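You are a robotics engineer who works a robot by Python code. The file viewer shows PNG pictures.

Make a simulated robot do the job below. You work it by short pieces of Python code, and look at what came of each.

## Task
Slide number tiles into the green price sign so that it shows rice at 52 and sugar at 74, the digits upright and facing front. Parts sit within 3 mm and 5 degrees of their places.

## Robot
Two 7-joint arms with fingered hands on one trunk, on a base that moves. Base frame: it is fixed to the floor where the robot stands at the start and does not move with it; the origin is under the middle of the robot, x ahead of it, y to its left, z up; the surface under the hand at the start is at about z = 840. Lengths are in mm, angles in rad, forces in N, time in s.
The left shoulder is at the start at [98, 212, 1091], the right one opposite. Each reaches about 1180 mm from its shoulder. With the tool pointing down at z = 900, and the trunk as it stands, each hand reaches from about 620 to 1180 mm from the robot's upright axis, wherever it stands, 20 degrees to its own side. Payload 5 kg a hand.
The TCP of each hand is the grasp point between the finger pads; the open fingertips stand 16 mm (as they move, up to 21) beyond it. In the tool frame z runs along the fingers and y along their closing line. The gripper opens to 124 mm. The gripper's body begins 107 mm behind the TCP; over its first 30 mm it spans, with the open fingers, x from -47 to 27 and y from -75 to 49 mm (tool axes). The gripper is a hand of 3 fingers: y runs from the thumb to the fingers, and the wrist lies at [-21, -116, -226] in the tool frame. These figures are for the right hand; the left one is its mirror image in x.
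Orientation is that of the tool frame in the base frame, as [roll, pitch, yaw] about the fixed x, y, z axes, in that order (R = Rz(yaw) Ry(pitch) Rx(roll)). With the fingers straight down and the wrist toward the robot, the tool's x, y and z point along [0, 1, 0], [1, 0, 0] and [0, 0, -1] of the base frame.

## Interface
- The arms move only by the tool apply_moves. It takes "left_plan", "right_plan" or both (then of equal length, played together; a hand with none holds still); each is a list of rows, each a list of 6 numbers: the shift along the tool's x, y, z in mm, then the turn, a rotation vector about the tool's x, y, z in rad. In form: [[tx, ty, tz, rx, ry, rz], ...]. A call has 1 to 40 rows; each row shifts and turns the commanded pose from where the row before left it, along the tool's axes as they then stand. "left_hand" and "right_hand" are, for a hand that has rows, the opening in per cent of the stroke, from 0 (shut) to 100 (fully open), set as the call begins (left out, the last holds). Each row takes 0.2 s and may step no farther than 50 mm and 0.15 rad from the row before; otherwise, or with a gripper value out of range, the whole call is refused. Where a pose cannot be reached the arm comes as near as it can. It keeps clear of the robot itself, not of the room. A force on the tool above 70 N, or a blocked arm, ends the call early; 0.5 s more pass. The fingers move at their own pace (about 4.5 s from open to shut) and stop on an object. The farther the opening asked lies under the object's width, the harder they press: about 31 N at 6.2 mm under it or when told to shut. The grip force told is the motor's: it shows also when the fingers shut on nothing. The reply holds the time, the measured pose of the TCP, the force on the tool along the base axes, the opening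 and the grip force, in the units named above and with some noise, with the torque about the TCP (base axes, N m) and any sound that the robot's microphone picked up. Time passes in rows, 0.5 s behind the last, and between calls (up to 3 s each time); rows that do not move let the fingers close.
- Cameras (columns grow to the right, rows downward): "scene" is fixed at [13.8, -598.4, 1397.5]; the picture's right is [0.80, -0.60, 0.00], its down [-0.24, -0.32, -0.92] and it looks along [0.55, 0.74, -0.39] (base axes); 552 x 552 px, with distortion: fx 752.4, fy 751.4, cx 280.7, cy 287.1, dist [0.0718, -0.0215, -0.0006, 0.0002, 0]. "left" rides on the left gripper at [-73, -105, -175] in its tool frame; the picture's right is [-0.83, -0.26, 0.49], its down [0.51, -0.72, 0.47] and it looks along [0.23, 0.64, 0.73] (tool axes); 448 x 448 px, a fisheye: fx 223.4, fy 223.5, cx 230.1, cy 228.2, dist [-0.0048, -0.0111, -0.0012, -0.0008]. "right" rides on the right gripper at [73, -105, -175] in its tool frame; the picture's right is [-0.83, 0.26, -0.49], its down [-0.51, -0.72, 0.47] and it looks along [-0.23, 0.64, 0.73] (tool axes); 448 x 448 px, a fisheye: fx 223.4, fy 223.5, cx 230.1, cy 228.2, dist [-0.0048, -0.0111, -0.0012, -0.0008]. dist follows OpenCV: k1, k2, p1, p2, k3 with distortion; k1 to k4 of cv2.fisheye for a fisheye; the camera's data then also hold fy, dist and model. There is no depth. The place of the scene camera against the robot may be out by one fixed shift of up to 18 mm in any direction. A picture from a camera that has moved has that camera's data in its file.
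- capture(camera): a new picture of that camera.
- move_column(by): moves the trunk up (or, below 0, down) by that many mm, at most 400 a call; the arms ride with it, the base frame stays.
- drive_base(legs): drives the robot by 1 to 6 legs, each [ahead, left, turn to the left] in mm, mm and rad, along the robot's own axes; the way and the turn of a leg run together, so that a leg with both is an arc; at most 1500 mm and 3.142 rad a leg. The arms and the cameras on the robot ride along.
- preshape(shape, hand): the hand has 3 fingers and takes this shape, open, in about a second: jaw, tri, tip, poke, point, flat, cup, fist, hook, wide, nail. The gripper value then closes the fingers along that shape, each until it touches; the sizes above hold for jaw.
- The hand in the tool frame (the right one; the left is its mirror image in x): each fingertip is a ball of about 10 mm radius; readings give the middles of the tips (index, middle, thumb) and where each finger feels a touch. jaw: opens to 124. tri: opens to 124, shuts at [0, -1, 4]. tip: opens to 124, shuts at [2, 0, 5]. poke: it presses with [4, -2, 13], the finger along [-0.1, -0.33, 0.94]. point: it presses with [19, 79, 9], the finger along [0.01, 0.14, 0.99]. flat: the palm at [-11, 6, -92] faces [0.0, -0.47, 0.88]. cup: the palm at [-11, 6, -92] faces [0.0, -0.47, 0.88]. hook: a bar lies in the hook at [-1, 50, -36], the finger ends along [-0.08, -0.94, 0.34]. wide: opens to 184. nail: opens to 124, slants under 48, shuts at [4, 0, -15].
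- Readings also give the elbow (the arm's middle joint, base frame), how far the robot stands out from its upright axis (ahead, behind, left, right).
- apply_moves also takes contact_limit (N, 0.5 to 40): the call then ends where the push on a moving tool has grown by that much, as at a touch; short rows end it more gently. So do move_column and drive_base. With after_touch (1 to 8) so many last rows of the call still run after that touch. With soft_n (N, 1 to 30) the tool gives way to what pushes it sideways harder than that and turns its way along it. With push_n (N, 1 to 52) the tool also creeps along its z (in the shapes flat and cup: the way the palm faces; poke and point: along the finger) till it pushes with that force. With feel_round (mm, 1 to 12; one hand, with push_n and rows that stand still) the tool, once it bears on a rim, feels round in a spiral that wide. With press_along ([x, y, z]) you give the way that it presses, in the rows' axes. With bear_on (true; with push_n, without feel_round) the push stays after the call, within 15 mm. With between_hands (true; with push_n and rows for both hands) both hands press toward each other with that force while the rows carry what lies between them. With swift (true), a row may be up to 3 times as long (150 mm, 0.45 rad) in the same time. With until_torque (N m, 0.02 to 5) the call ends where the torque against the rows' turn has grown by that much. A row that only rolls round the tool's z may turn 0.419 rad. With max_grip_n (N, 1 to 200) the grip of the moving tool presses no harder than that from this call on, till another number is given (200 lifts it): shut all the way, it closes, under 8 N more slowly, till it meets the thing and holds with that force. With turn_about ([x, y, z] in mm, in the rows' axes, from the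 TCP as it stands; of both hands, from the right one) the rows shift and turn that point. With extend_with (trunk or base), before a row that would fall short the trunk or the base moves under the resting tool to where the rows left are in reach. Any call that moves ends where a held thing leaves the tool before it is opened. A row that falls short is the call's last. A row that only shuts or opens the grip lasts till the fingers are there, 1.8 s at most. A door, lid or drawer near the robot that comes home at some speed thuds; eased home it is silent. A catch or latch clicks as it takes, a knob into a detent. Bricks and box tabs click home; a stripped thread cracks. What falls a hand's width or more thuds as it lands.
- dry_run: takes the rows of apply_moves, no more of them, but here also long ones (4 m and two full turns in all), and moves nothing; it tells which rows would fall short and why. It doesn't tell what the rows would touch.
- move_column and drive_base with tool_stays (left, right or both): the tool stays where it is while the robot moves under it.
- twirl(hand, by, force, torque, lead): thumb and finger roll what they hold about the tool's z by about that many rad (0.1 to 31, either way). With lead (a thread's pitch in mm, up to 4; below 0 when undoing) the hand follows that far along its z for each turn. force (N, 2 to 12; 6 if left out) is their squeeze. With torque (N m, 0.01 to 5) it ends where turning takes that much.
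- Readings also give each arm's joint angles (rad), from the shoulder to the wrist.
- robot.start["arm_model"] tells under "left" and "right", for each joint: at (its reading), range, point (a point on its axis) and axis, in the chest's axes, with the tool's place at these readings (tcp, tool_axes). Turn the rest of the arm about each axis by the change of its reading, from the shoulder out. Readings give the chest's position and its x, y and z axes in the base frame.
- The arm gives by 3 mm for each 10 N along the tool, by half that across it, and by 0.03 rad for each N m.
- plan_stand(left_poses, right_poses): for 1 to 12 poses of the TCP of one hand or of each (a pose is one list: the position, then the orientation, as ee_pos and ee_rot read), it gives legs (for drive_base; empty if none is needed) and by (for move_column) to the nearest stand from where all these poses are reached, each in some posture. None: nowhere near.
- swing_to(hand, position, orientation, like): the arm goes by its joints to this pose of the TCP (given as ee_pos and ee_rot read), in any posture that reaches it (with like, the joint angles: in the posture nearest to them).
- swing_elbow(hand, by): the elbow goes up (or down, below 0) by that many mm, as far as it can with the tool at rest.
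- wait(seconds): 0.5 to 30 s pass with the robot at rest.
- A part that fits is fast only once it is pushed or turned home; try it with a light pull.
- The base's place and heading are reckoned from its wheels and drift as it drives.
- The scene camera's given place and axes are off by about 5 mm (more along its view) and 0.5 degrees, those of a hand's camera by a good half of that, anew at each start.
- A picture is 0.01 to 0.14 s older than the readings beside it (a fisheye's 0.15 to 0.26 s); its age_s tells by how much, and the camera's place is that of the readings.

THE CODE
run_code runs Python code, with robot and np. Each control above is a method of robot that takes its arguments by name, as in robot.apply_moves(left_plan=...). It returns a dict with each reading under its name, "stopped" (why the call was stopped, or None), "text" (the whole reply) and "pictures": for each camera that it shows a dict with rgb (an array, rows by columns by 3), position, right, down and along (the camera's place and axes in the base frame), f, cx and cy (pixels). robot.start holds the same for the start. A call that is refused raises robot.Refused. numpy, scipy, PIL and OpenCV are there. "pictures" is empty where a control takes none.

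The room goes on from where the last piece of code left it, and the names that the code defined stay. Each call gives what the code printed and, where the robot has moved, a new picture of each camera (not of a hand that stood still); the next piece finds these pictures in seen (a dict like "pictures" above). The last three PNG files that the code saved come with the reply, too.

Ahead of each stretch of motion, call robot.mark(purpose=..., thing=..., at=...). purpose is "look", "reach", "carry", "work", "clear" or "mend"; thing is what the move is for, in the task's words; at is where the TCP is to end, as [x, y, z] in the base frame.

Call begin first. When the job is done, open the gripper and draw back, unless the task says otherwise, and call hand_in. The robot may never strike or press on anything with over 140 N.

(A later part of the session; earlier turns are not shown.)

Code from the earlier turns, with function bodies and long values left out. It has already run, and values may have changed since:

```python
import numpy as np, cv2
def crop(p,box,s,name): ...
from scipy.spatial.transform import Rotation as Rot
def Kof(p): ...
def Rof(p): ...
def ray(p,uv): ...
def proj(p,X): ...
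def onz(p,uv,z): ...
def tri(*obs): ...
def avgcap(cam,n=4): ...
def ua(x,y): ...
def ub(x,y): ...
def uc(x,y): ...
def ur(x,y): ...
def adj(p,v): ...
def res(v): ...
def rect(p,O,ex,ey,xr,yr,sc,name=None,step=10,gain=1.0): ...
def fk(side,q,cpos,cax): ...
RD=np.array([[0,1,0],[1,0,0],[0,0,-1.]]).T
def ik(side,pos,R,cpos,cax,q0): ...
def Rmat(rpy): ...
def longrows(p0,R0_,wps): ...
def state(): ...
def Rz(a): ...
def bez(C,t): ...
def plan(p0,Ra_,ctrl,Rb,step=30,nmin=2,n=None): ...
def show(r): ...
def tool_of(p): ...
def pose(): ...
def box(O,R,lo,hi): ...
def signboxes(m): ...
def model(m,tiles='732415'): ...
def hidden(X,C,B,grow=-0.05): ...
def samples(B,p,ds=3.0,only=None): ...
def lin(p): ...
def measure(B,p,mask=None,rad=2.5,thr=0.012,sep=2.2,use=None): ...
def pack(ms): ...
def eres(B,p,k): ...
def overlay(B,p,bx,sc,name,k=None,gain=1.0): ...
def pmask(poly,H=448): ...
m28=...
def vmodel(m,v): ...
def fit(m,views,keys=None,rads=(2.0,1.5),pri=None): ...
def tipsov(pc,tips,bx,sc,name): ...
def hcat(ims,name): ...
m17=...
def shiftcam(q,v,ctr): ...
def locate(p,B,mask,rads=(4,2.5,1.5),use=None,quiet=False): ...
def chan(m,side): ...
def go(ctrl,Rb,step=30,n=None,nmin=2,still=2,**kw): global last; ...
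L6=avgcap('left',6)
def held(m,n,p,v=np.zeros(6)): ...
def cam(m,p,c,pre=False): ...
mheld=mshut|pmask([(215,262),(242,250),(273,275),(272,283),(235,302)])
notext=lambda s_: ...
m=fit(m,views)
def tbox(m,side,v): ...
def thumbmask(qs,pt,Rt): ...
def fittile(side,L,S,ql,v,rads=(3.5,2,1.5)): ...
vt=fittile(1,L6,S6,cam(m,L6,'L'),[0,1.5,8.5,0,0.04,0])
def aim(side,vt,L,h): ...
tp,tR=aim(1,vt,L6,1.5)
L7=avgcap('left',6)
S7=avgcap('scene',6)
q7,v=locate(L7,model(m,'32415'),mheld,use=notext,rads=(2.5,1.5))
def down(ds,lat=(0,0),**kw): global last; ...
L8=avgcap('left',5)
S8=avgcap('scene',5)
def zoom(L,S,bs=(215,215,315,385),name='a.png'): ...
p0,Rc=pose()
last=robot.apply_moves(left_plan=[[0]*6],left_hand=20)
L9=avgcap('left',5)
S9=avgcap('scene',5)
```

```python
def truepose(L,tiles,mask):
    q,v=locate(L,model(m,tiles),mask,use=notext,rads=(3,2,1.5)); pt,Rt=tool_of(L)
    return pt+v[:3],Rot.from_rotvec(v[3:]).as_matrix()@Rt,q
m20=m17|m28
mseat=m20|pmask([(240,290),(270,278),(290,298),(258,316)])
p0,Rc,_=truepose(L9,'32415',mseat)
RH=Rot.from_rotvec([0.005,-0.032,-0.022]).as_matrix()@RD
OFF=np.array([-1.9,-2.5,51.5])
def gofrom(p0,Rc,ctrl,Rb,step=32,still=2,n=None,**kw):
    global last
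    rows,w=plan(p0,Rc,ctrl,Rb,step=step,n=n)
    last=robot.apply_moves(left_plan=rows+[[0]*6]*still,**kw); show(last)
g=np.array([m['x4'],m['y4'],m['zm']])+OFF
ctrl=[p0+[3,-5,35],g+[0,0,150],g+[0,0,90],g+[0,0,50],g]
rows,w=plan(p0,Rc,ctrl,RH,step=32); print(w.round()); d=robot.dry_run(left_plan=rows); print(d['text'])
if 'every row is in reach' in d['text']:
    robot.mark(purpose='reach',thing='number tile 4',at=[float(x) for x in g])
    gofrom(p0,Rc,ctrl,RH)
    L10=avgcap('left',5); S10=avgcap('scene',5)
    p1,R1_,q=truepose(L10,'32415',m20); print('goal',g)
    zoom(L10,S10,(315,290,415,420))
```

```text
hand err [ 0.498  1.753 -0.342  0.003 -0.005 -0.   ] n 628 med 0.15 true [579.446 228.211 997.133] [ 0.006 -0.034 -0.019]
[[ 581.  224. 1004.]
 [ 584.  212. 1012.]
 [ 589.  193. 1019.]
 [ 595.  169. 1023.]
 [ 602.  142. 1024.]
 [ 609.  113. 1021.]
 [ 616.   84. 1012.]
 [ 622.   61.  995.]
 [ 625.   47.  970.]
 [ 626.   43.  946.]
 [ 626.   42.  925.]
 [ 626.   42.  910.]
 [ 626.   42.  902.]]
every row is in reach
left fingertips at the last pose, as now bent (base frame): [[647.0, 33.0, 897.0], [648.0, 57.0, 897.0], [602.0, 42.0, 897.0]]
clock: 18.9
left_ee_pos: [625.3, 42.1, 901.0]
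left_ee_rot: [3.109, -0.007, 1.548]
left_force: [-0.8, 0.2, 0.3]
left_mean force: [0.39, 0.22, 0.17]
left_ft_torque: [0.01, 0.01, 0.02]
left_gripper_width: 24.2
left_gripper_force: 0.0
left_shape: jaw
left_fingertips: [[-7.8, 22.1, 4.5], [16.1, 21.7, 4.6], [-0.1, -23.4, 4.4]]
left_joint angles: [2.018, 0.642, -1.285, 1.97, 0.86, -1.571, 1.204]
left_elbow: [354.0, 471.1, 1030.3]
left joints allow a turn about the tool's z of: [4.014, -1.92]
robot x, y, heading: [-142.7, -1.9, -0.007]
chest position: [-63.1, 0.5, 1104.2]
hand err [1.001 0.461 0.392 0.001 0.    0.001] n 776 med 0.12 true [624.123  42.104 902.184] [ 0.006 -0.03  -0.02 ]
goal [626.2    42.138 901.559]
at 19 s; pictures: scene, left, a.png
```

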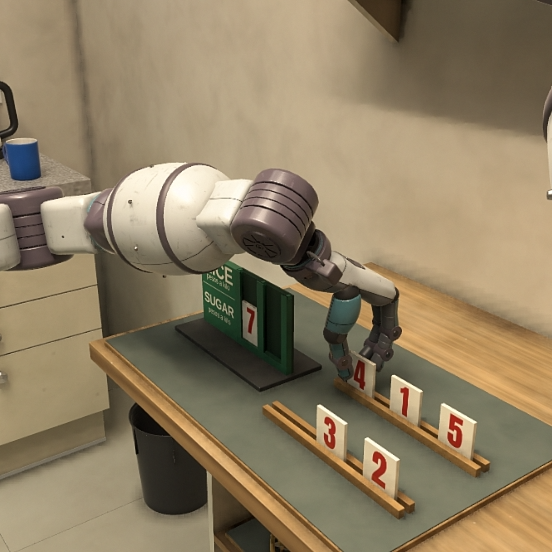

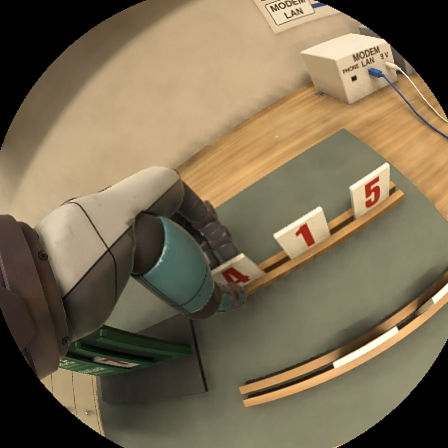

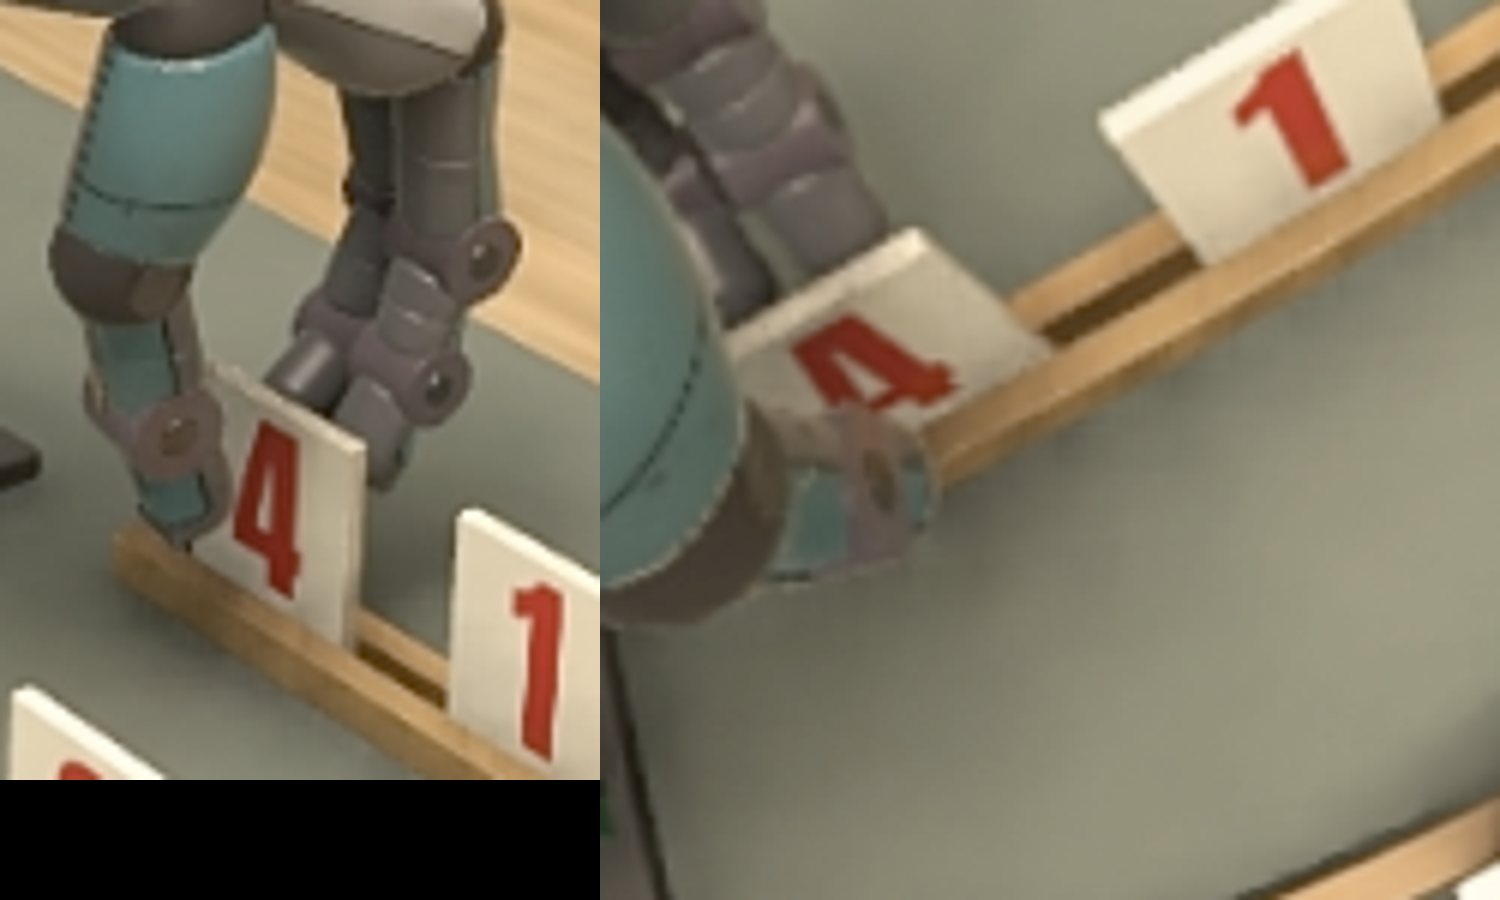

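```python
def grip(p1,Rc,g):
    global last
    d=(g-p1)*[1,.8,.5]
    last=robot.apply_moves(left_plan=[[float(x) for x in Rc.T@d]+[0,0,0]]+[[0]*6]*4,left_hand=0,max_grip_n=12); show(last)
grip(p1,R1_,g)
L11=avgcap('left',5); S11=avgcap('scene',5)
p1,R1_,q=truepose(L11,'32415',mheld)
zoom(L11,S11,(315,290,415,420))
```

```text
clock: 20.4
left_ee_pos: [626.5, 42.1, 901.0]
left_ee_rot: [3.112, -0.008, 1.549]
left_force: [0.8, 0.3, 0.7]
left_mean force: [0.33, -0.02, 0.26]
left_ft_torque: [-0.03, -0.03, 0.01]
left_gripper_width: 2.2
left_gripper_force: 11.3
left_shape: jaw
left_fingertips: [[-7.4, 8.7, 5.3], [15.7, 9.2, 5.3], [-0.1, -10.7, 3.2]]
left_touch: [[-8.7, 1.9, 5.2], [14.9, 0.5, 5.2], [-0.3, -2.4, 2.8]]
left_joint angles: [2.018, 0.642, -1.283, 1.965, 0.86, -1.567, 1.201]
left_elbow: [353.9, 468.9, 1028.0]
left joints allow a turn about the tool's z of: [4.014, -1.92]
robot x, y, heading: [-142.7, -1.9, -0.007]
chest position: [-62.9, 0.6, 1104.1]
hand err [ 0.674  0.76   0.307  0.002 -0.001  0.002] n 811 med 0.14 true [626.072  42.409 901.748] [ 0.006 -0.032 -0.02 ]
at 20 s; pictures: scene, left, a.png
```

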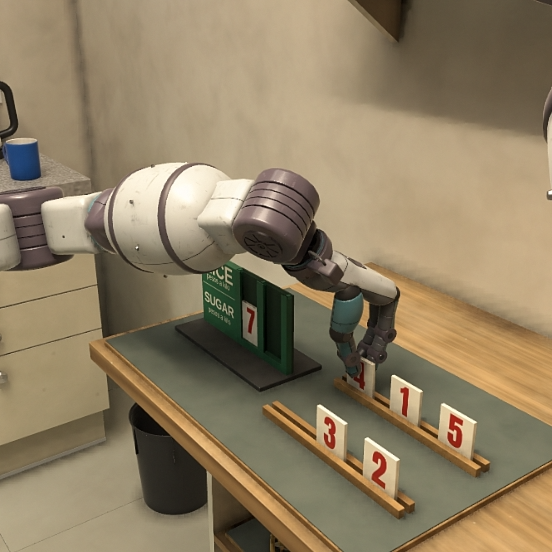

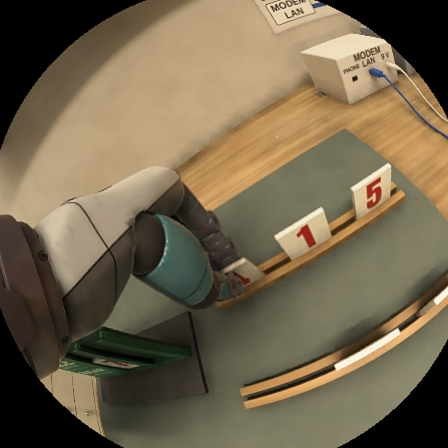

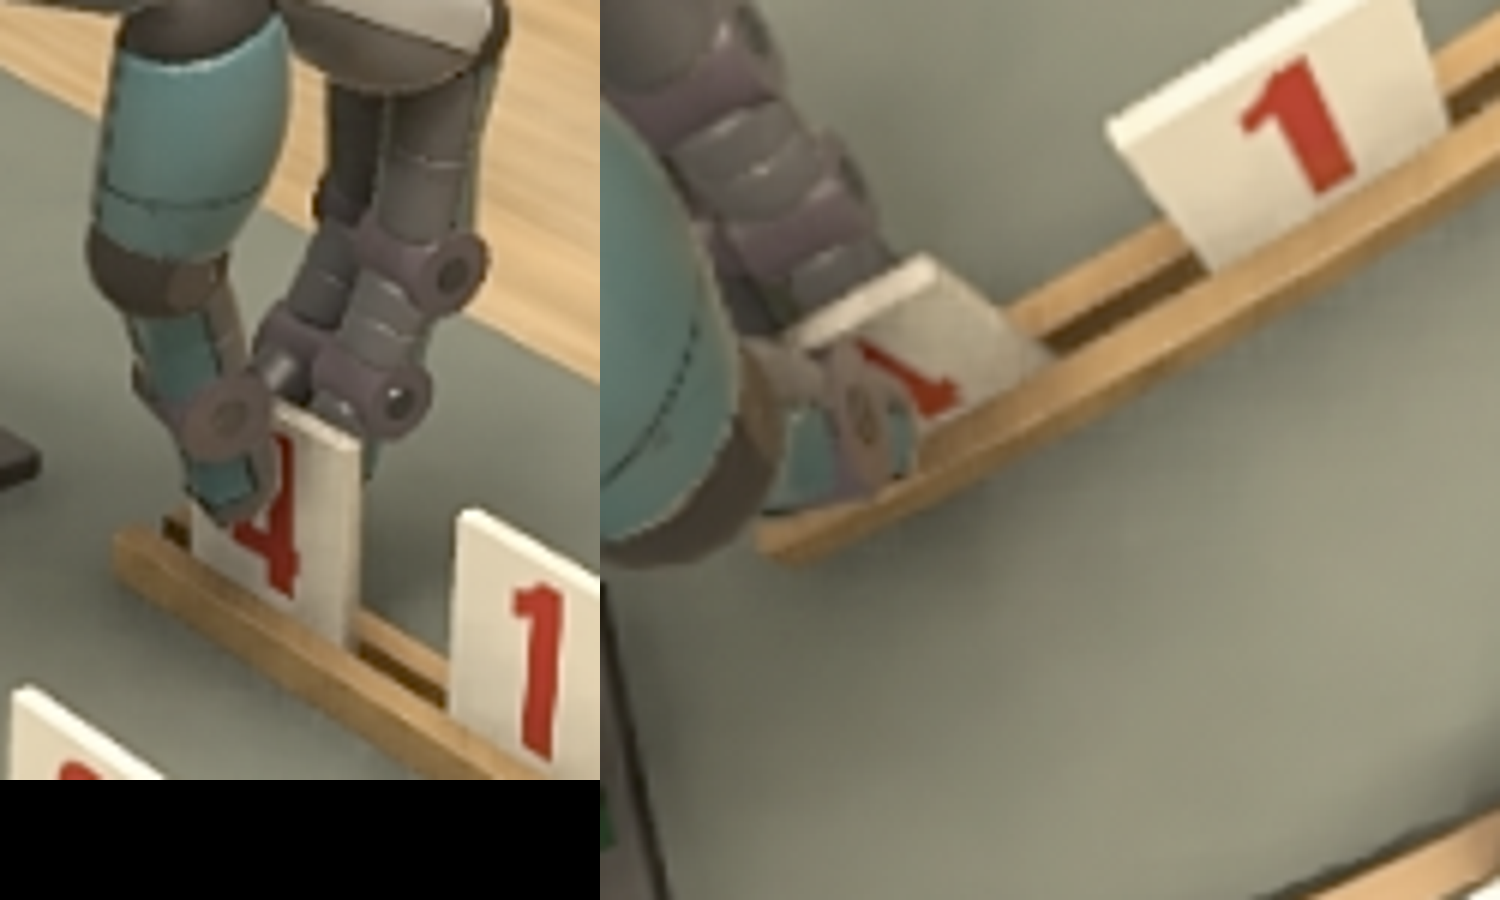

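```python
def carry(n,side,p1,R1_,h=7):
    tgt=chan(m,side)+p1-[m['x'+n],m['y'+n],m['zm']]+[-0.7,0,h]
    ctrl=[p1+[0,0,90],p1+[0,0,160],(p1+tgt)/2*[1,1,0]+[0,0,1070],tgt+[0,0,35],tgt]
    rows,w=plan(p1,R1_,ctrl,R1_,step=32); print(w.round())
    assert w[w[:,1]>90][:,2].min()>tgt[2]-.1
    robot.mark(purpose='carry',thing='number tile '+n,at=[float(x) for x in tgt])
    gofrom(p1,R1_,ctrl,R1_)
carry('4',-1,p1,R1_)
L12=avgcap('left',6); S12=avgcap('scene',6)
p2,R2_,q=truepose(L12,'3215',mheld|pmask([(205,300),(265,290),(280,320),(230,340)]))
vt=fittile(-1,L12,S12,q,[0,0,7,0,0,0])
```

```text
[[ 626.   42.  910.]
 [ 626.   43.  926.]
 [ 626.   43.  948.]
 [ 625.   46.  975.]
 [ 622.   52. 1003.]
 [ 617.   65. 1030.]
 [ 609.   87. 1050.]
 [ 599.  113. 1059.]
 [ 590.  138. 1060.]
 [ 582.  158. 1055.]
 [ 578.  168. 1044.]
 [ 578.  170. 1036.]]
clock: 23.3
left_ee_pos: [579.8, 168.5, 1035.5]
left_ee_rot: [3.119, -0.003, 1.542]
left_force: [-0.3, -0.9, 0.1]
left_mean force: [-0.01, -0.01, -0.27]
left_ft_torque: [-0.04, 0.04, 0.03]
left_gripper_width: 1.2
left_gripper_force: 11.7
left_shape: jaw
left_fingertips: [[-7.4, 8.7, 5.3], [15.7, 9.2, 5.3], [-0.1, -10.7, 3.2]]
left_touch: [[-8.0, 1.5, 4.8], [14.7, 0.7, 3.8], [0.4, -3.0, 3.8]]
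left_joint angles: [2.145, 0.888, -1.117, 2.068, 1.134, -1.642, 1.035]
left_elbow: [282.1, 562.3, 1090.8]
left joints allow a turn about the tool's z of: [3.84, -2.269]
robot x, y, heading: [-142.7, -2.0, -0.007]
chest position: [-63.0, 0.4, 1104.0]
hand err [ 0.964  1.473 -0.979  0.003 -0.001  0.002] n 482 med 0.09 true [ 579.574  169.844 1035.147] [ 0.004 -0.024 -0.028]
tile bottom in channel frame [-0.056  0.03   7.336 -0.001  0.014  0.019] sd [0.192 0.231 0.3   0.007 0.006 0.007]
at 23 s; pictures: scene, left, a.png
```

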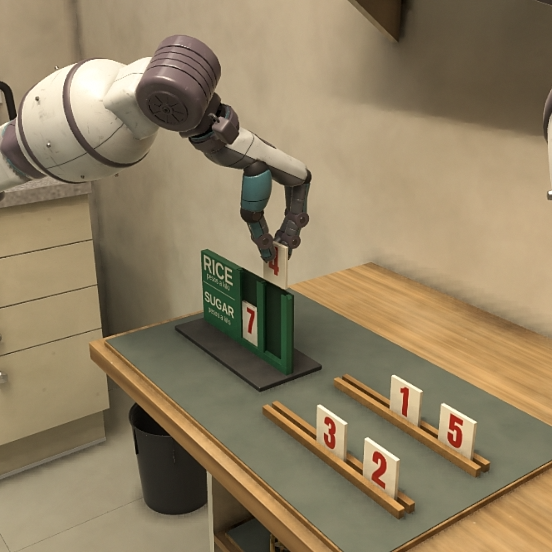

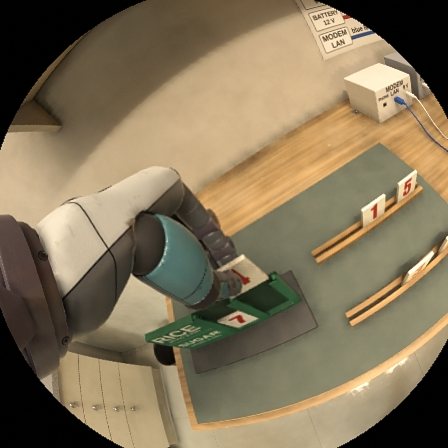

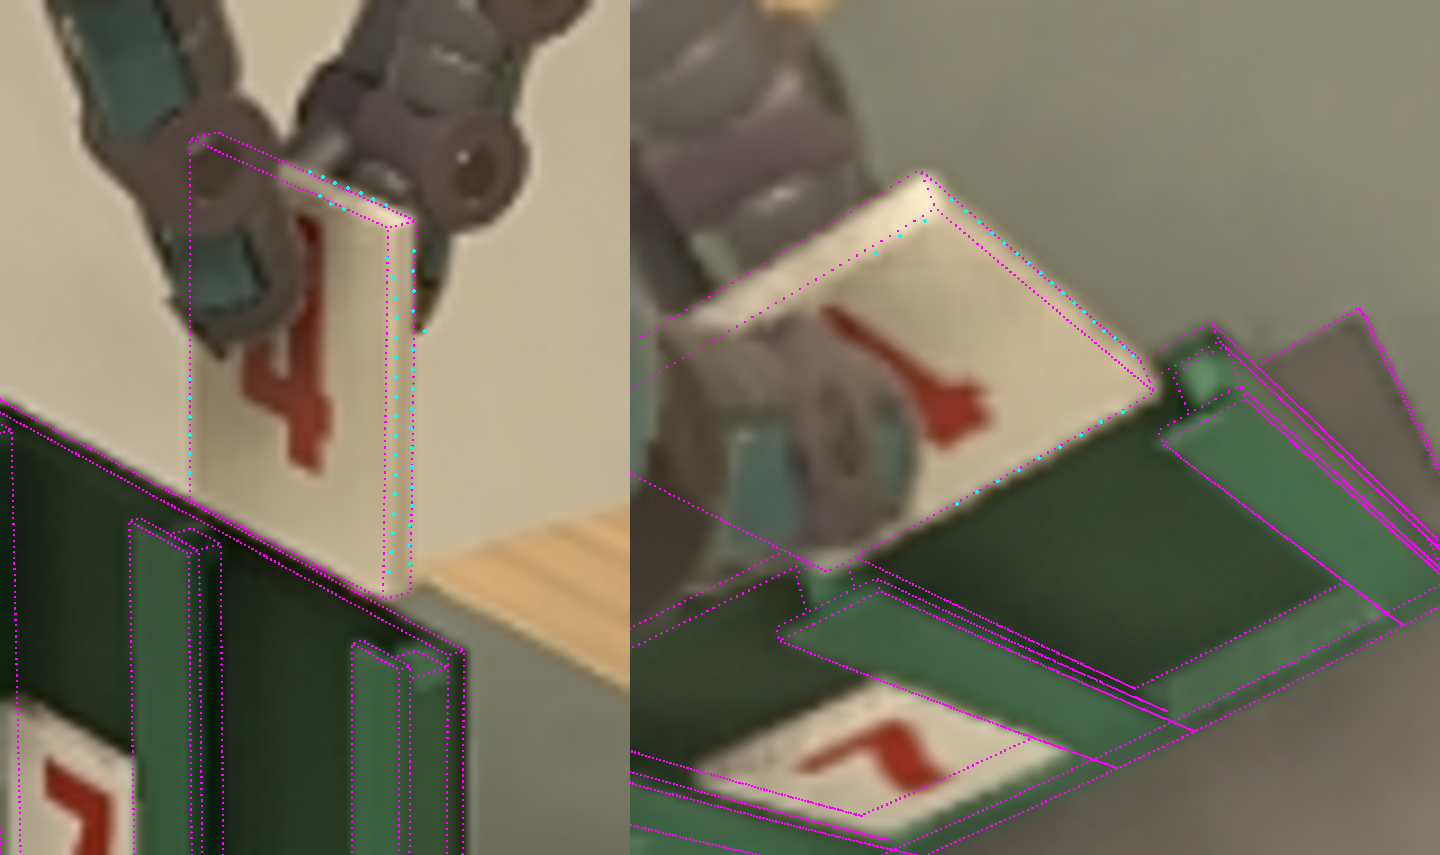

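```python
def insert(n,side,vt,p2,R2_,depth=32.5):
    global last
    Rs_=Rz(m['sa']); b=chan(m,side)+Rs_@vt[:3]
    dR=Rs_@Rot.from_rotvec(-vt[3:]*[.7,.9,.3]).as_matrix()@Rs_.T
    top=chan(m,side)+dR@(p2-b); Rn=dR@R2_
    wps=[(top+[0,0,h],Rn) for h in [vt[2]-2.5,1.5,-2,-6]+list(np.linspace(-6,-depth,7)[1:])]
    robot.mark(purpose='work',thing='number tile '+n,at=[float(x) for x in wps[-1][0]])
    last=robot.apply_moves(left_plan=longrows(p2,R2_,wps)+[[0]*6]*2,contact_limit=3); show(last)
insert('4',-1,vt,p2,R2_)
L13=avgcap('left',4); S13=avgcap('scene',4); zoom(L13,S13)
```

```text
clock: 25.9
left_ee_pos: [579.9, 169.0, 994.0]
left_ee_rot: [3.106, -0.005, 1.541]
left_force: [1.2, -1.0, -0.1]
left_mean force: [0.71, -1.17, 0.02]
left_ft_torque: [-0.02, -0.04, -0.04]
left_gripper_width: 1.2
left_gripper_force: 12.0
left_shape: jaw
left_fingertips: [[-7.4, 8.7, 5.3], [15.7, 9.2, 5.3], [-0.1, -10.7, 3.2]]
left_touch: [[-7.5, 1.9, 5.2], [15.0, 1.7, 4.6], [-0.2, -2.9, 2.8]]
left_joint angles: [2.08, 0.911, -1.134, 2.108, 1.066, -1.597, 1.056]
left_elbow: [276.4, 569.0, 1070.2]
left joints allow a turn about the tool's z of: [3.84, -2.269]
robot x, y, heading: [-142.7, -2.0, -0.007]
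chest position: [-63.0, 0.3, 1104.0]
at 26 s; pictures: scene, left, a.png
```

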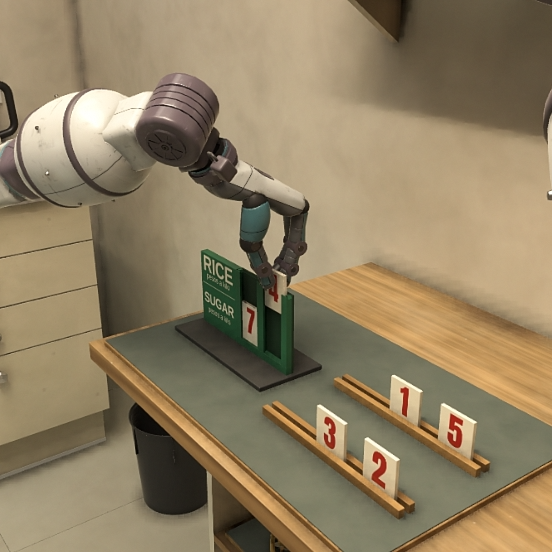

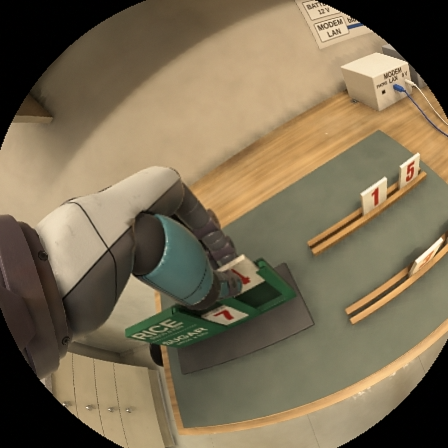

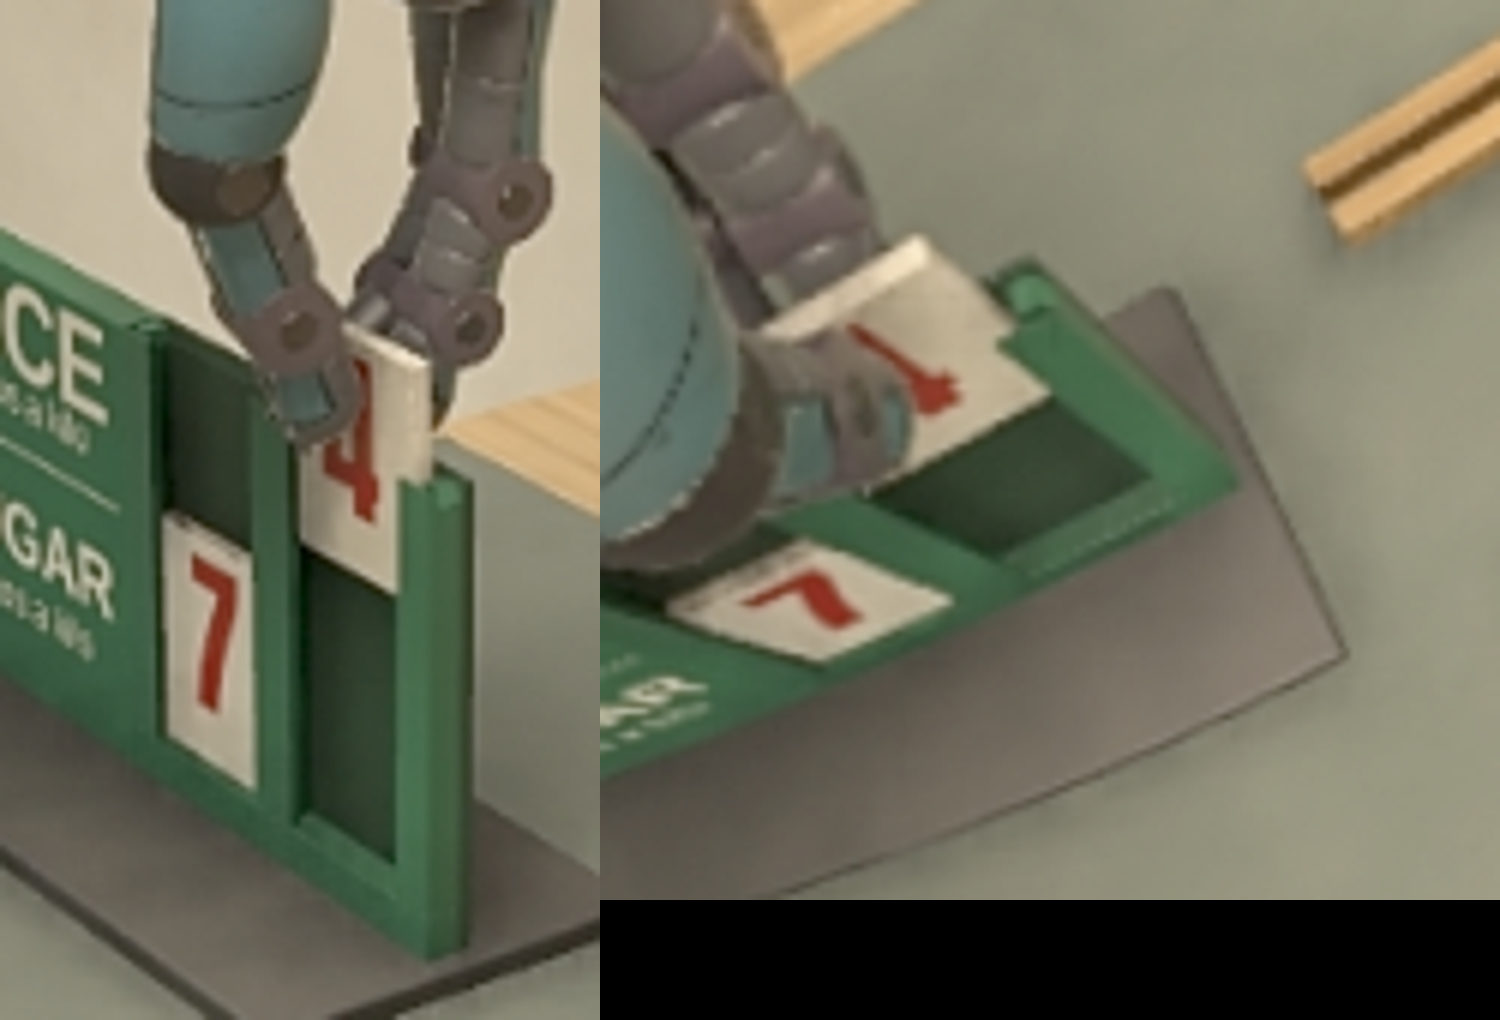

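```python
def release(n):
    global last
    robot.mark(purpose='clear',thing='number tile '+n,at=[float(x) for x in pose()[0]])
    last=robot.apply_moves(left_plan=[[0]*6],left_hand=20); show(last)
release('4')
L14=avgcap('left',5); S14=avgcap('scene',5); zoom(L14,S14)
p0,Rc,_=truepose(L14,'3215',mseat|pmask([(195,312),(226,300),(255,315),(226,332)]))
RH=Rot.from_rotvec([0.005,-0.035,-0.028]).as_matrix()@RD
g=np.array([m['x5'],m['y5'],m['zm']])+OFF+[0.5,0,0]
g1=g+[1,0,0]
ctrl=[p0+[3,-10,35],g1+[0,0,140],g1+[0,0,90],g1+[0,0,50],g1]
rows,w=plan(p0,Rc,ctrl,RH,step=36); print(w.round()); d=robot.dry_run(left_plan=rows); print(d['text'])
```

```text
clock: 27.4
left_ee_pos: [579.6, 169.5, 993.8]
left_ee_rot: [3.106, -0.004, 1.541]
left_force: [0.0, -0.3, -0.2]
left_mean force: [0.46, -0.44, 0.23]
left_ft_torque: [-0.01, 0.01, 0.02]
left_gripper_width: 23.4
left_gripper_force: 0.1
left_shape: jaw
left_fingertips: [[-8.8, 23.0, 4.8], [15.1, 22.5, 4.9], [0.6, -22.9, 4.2]]
left_joint angles: [2.08, 0.911, -1.134, 2.108, 1.066, -1.597, 1.056]
left_elbow: [275.1, 568.7, 1068.9]
left joints allow a turn about the tool's z of: [3.84, -2.269]
robot x, y, heading: [-142.7, -1.9, -0.007]
chest position: [-63.0, 0.5, 1104.0]
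hand err [ 2.102  1.326 -1.015  0.001  0.     0.002] n 550 med 0.15 true [578.439 171.056 994.879] [ 0.005 -0.034 -0.027]
[[ 580.  165. 1001.]
 [ 582.  151. 1008.]
 [ 585.  130. 1013.]
 [ 590.  104. 1017.]
 [ 594.   74. 1019.]
 [ 600.   41. 1020.]
 [ 605.    7. 1019.]
 [ 610.  -28. 1015.]
 [ 616.  -61. 1007.]
 [ 620.  -91.  994.]
 [ 624. -113.  973.]
 [ 625. -122.  948.]
 [ 625. -124.  926.]
 [ 625. -124.  910.]
 [ 625. -124.  902.]]
every row is in reach
left fingertips at the last pose, as now bent (base frame): [[647.0, -134.0, 898.0], [648.0, -111.0, 898.0], [603.0, -124.0, 897.0]]
at 27 s; pictures: scene, left, a.png
```

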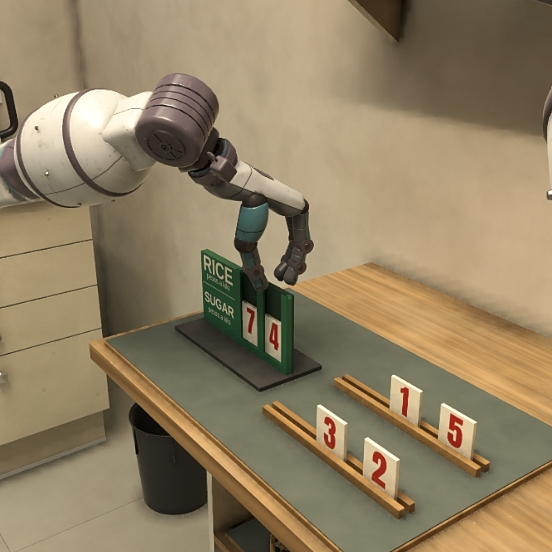

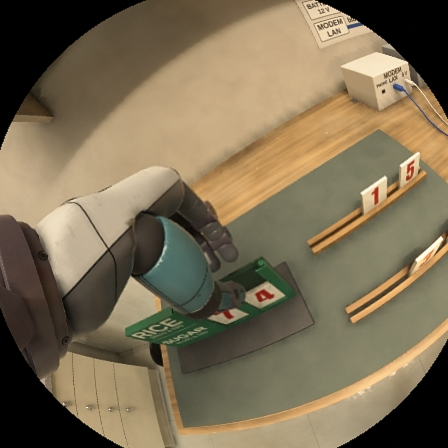

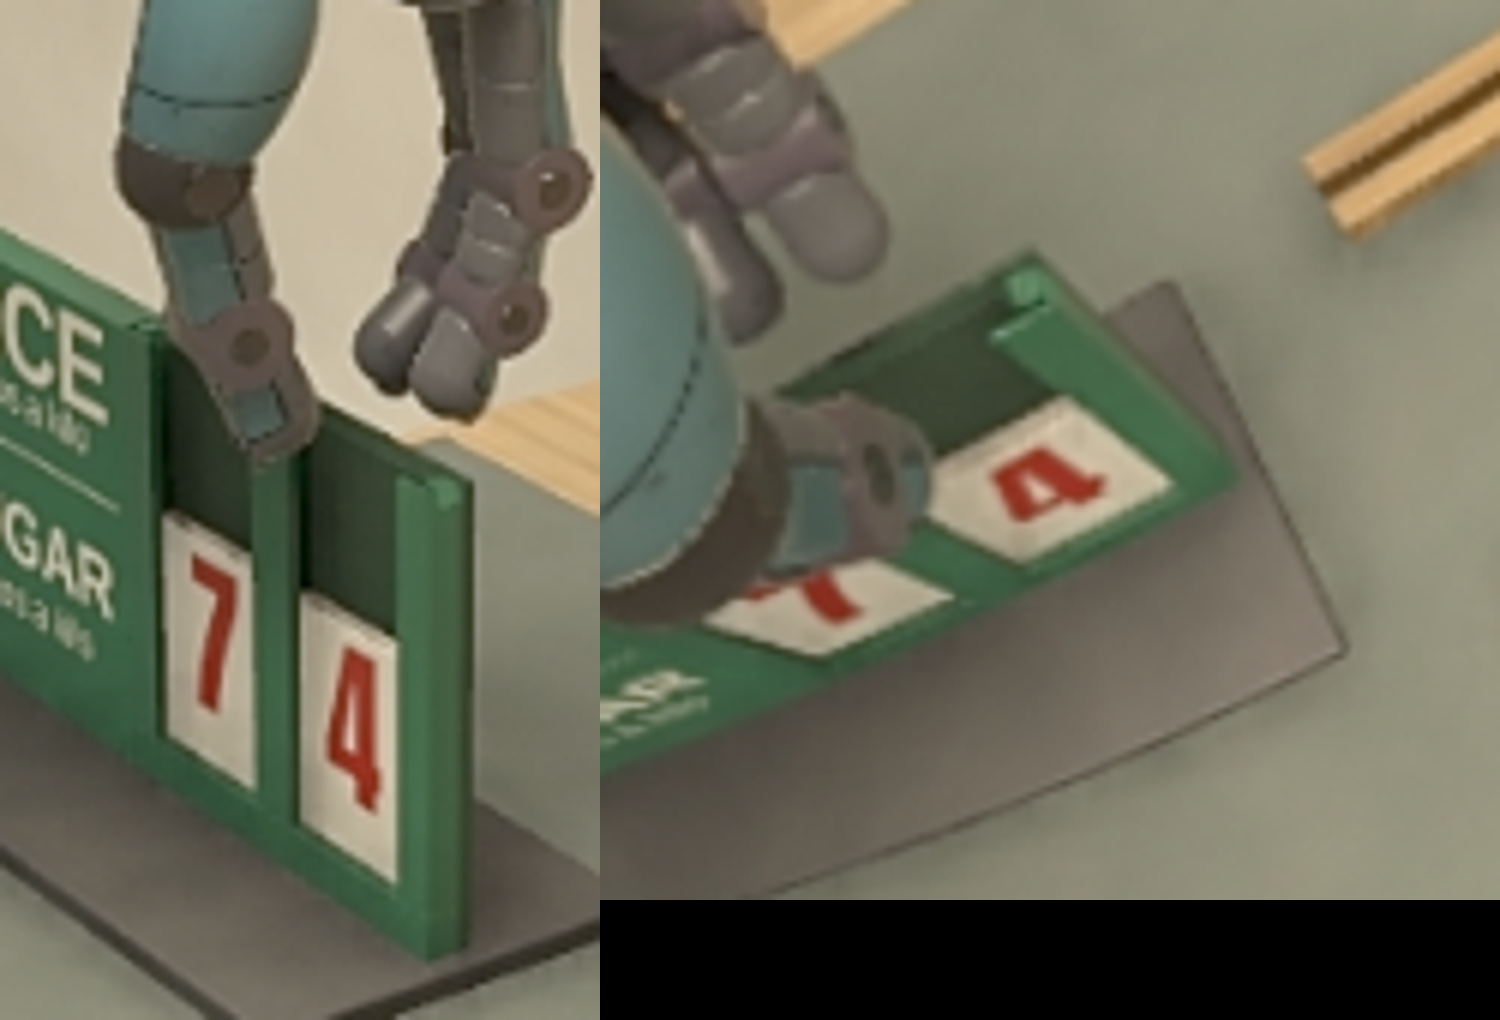

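```python
robot.mark(purpose='reach',thing='number tile 5',at=[float(x) for x in g1])
gofrom(p0,Rc,ctrl,RH,step=36)
L15=avgcap('left',5); S15=avgcap('scene',5)
p1,R1_,q=truepose(L15,'3215',m20); print('goal',g)
hcat([tipsov(S15,[],(405,340,505,480),6,None),overlay(model(m,'3215'),q,(90,225,310,448),4,None)],'a.png')
```

```text
clock: 30.9
left_ee_pos: [625.2, -125.3, 902.4]
left_ee_rot: [3.103, -0.004, 1.541]
left_force: [0.5, 0.9, 1.0]
left_mean force: [0.19, -0.16, -0.23]
left_ft_torque: [0.01, 0.04, -0.02]
left_gripper_width: 23.9
left_gripper_force: 0.2
left_shape: jaw
left_fingertips: [[-8.8, 23.0, 4.8], [15.1, 22.5, 4.9], [0.6, -22.9, 4.2]]
left_joint angles: [2.077, 0.316, -1.36, 1.792, 0.817, -1.637, 1.337]
left_elbow: [420.2, 328.0, 1043.2]
left joints allow a turn about the tool's z of: [4.014, -1.92]
robot x, y, heading: [-142.7, -1.9, -0.007]
chest position: [-63.1, 0.5, 1104.1]
hand err [-0.342  1.409 -1.66   0.002 -0.     0.   ] n 602 med 0.19 true [ 623.699 -123.244  903.694] [ 0.004 -0.038 -0.028]
goal [ 624.322 -123.695  901.559]
at 31 s; pictures: scene, left, a.png
```

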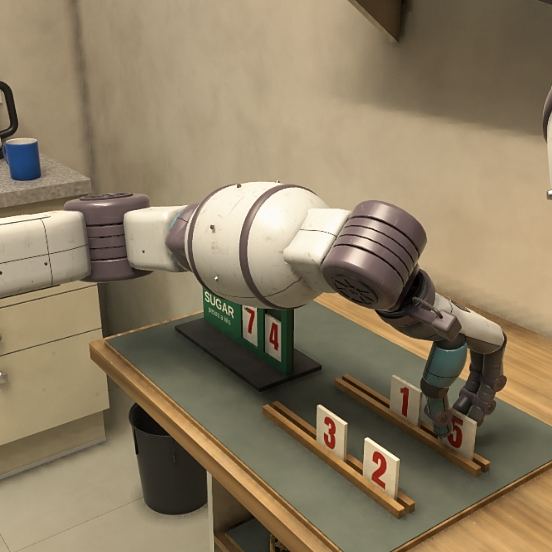

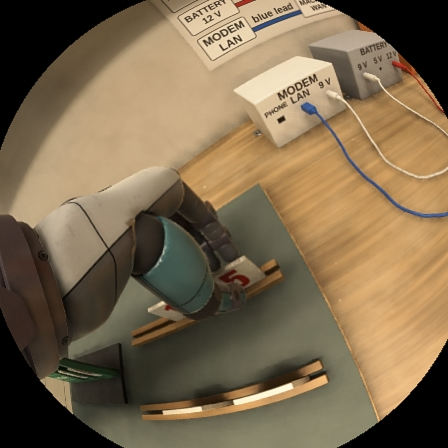

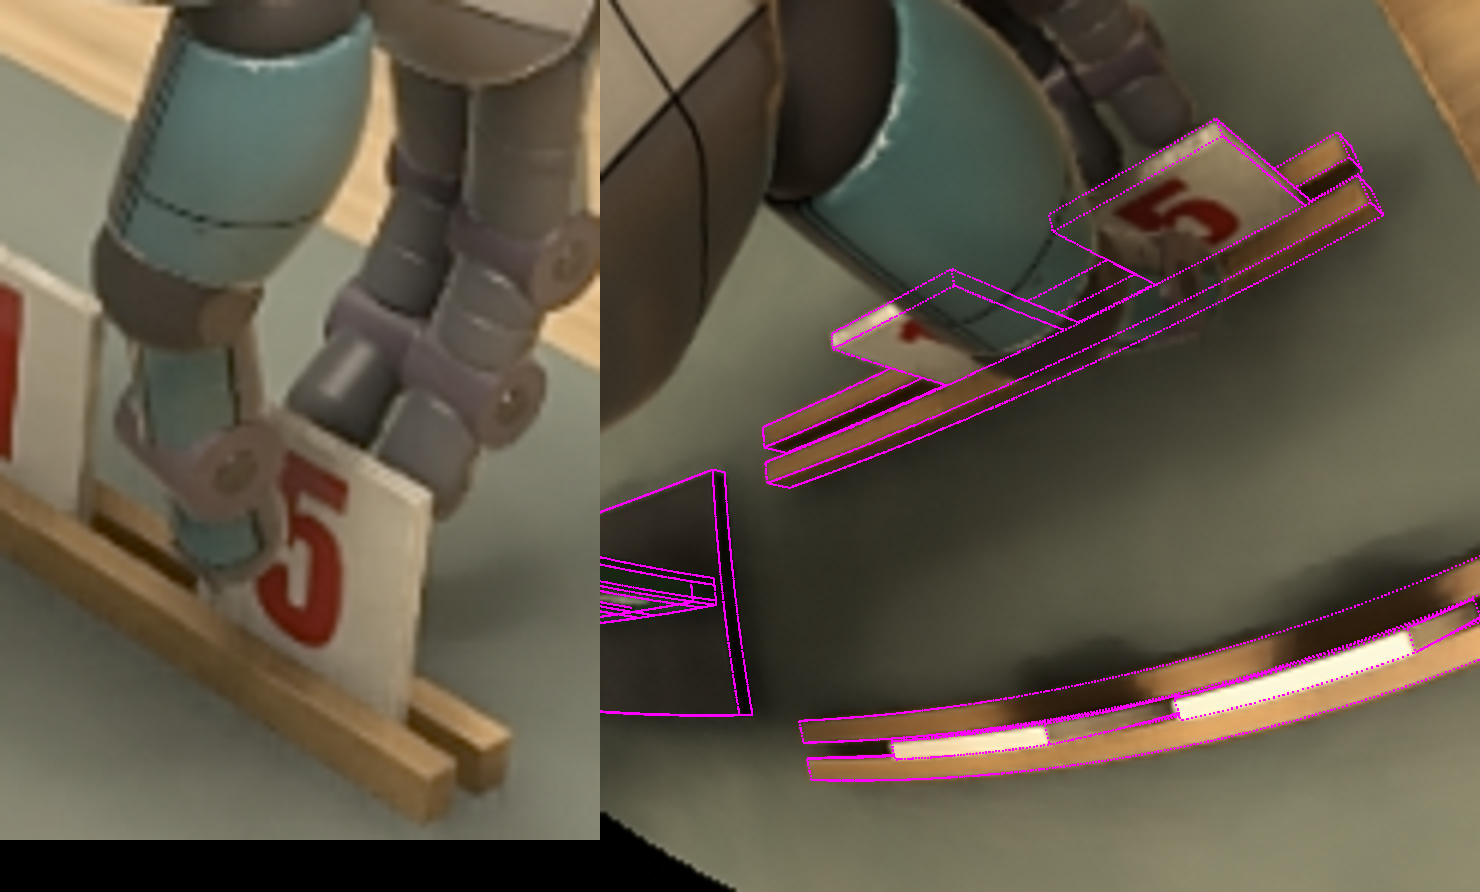

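```python
grip(p1,R1_,g)
assert len(last.get('left_touch',[]))==3
L16=avgcap('left',5)
p1,R1_,q=truepose(L16,'3215',mheld)
carry('5',1,p1,R1_)
L17=avgcap('left',6); S17=avgcap('scene',6)
def seated(m,slots):
    B={}
    for side,row in slots: B[f's{side}{row}']=tbox(m,side,np.array([0,0,-m['hs']+m['fl']+row*m['th'],0,0,0]))
    return B
def truepose(L,tiles,mask,slots=((1,0),(-1,0))):
    B=model(m,tiles); B.update(seated(m,slots))
    q,v=locate(L,B,mask,use=lambda s_:notext(s_) and s_['n'][0]!='s',rads=(3,2,1.5)); pt,Rt=tool_of(L)
    return pt+v[:3],Rot.from_rotvec(v[3:]).as_matrix()@Rt,q
p2,R2_,q=truepose(L17,'321',mheld)
v_in=Rz(m['sa']).T@(p2-(p1-[m['x5'],m['y5'],m['zm']])-chan(m,1)); print(v_in)
vt=fittile(1,L17,S17,q,np.r_[v_in,0,0,0])
```

```text
clock: 32.4
left_ee_pos: [626.1, -124.9, 902.3]
left_ee_rot: [3.103, -0.004, 1.541]
left_force: [0.5, -0.4, -0.2]
left_mean force: [0.62, 0.16, 0.16]
left_ft_torque: [0.01, -0.04, 0.03]
left_gripper_width: 1.5
left_gripper_force: 12.4
left_shape: jaw
left_fingertips: [[-8.5, 7.8, 5.3], [15.4, 7.9, 4.6], [-0.1, -13.1, 2.8]]
left_touch: [[-8.3, 1.1, 4.9], [15.0, 1.3, 4.8], [-1.1, -3.6, 3.5]]
left_joint angles: [2.075, 0.314, -1.361, 1.791, 0.815, -1.634, 1.337]
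left_elbow: [417.6, 324.4, 1042.5]
left joints allow a turn about the tool's z of: [4.014, -1.92]
robot x, y, heading: [-142.7, -1.9, -0.007]
chest position: [-62.9, 0.5, 1104.1]
hand err [ 0.578 -0.799  0.391  0.003  0.001 -0.002] n 652 med 0.17 true [ 624.856 -124.231  902.312] [ 0.005 -0.037 -0.028]
[[ 625. -124.  909.]
 [ 625. -124.  920.]
 [ 625. -123.  936.]
 [ 624. -121.  954.]
 [ 624. -116.  975.]
 [ 622. -104.  997.]
 [ 620.  -85. 1016.]
 [ 617.  -61. 1030.]
 [ 613.  -34. 1041.]
 [ 610.   -5. 1049.]
 [ 606.   25. 1054.]
 [ 602.   55. 1058.]
 [ 598.   84. 1060.]
 [ 595.  112. 1061.]
 [ 591.  138. 1061.]
 [ 588.  163. 1059.]
 [ 585.  184. 1057.]
 [ 583.  203. 1054.]
 [ 581.  217. 1049.]
 [ 580.  226. 1043.]
 [ 580.  229. 1036.]]
clock: 37.1
left_ee_pos: [582.7, 228.8, 1035.6]
left_ee_rot: [3.103, -0.003, 1.541]
left_force: [-0.8, -0.4, 0.1]
left_mean force: [0.08, 0.07, 0.24]
left_ft_torque: [0.03, -0.02, 0.01]
left_gripper_width: 0.0
left_gripper_force: 12.0
left_shape: jaw
left_fingertips: [[-7.7, 7.5, 5.3], [16.1, 8.5, 4.3], [-0.1, -13.1, 2.8]]
left_touch: [[-7.7, -0.3, 4.3], [15.8, -0.2, 4.0], [-0.1, -5.1, 3.8]]
left_joint angles: [2.11, 0.998, -1.08, 2.07, 1.15, -1.583, 0.941]
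left_elbow: [239.6, 595.7, 1083.4]
left joints allow a turn about the tool's z of: [3.665, -2.269]
robot x, y, heading: [-142.7, -1.9, -0.007]
chest position: [-63.1, 0.5, 1104.4]
hand err [-0.408  0.873 -0.762  0.004 -0.003  0.002] n 505 med 0.09 true [ 581.22   228.    1035.984] [ 0.005 -0.042 -0.027]
[ 0.894 -0.514  6.615]
tile bottom in channel frame [-1.626  1.767  6.561 -0.016  0.134  0.005] sd [0.355 0.338 0.682 0.012 0.016 0.008]
at 37 s; pictures: scene, left, a.png
```

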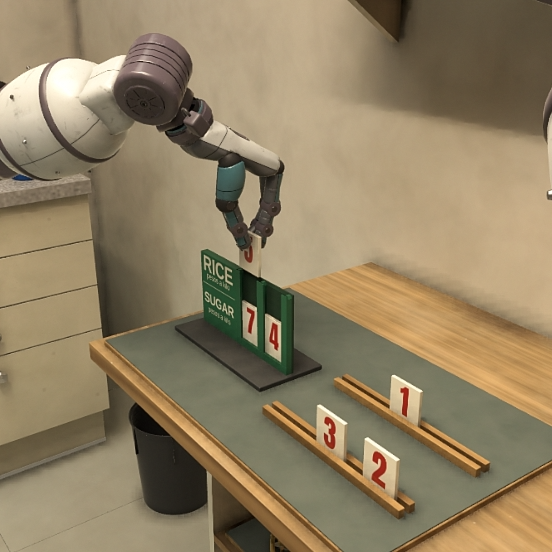

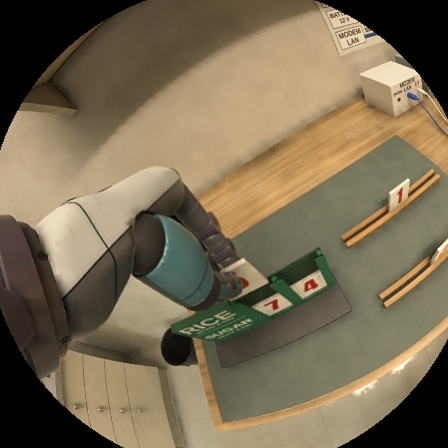

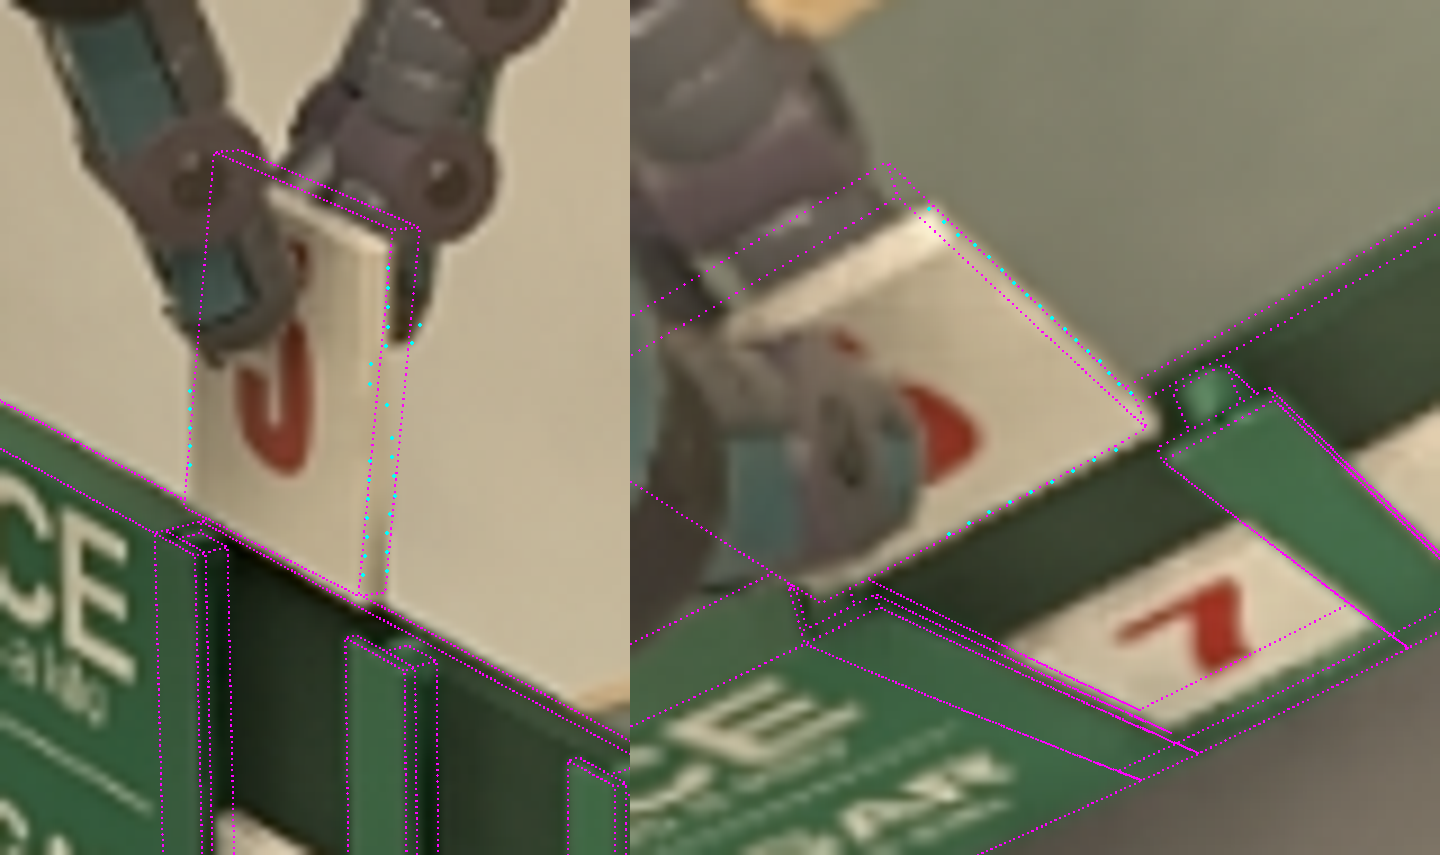

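```python
vt=fittile(1,L17,S17,q,[-1.8,-0.3,6.6,0,0.01,0],rads=(2,1.5,1.2))
```

```text
tile bottom in channel frame [-0.958  1.4    6.212  0.019  0.002 -0.01 ] sd [0.191 0.255 0.303 0.006 0.005 0.006]
at 37 s; pictures: a.png
```

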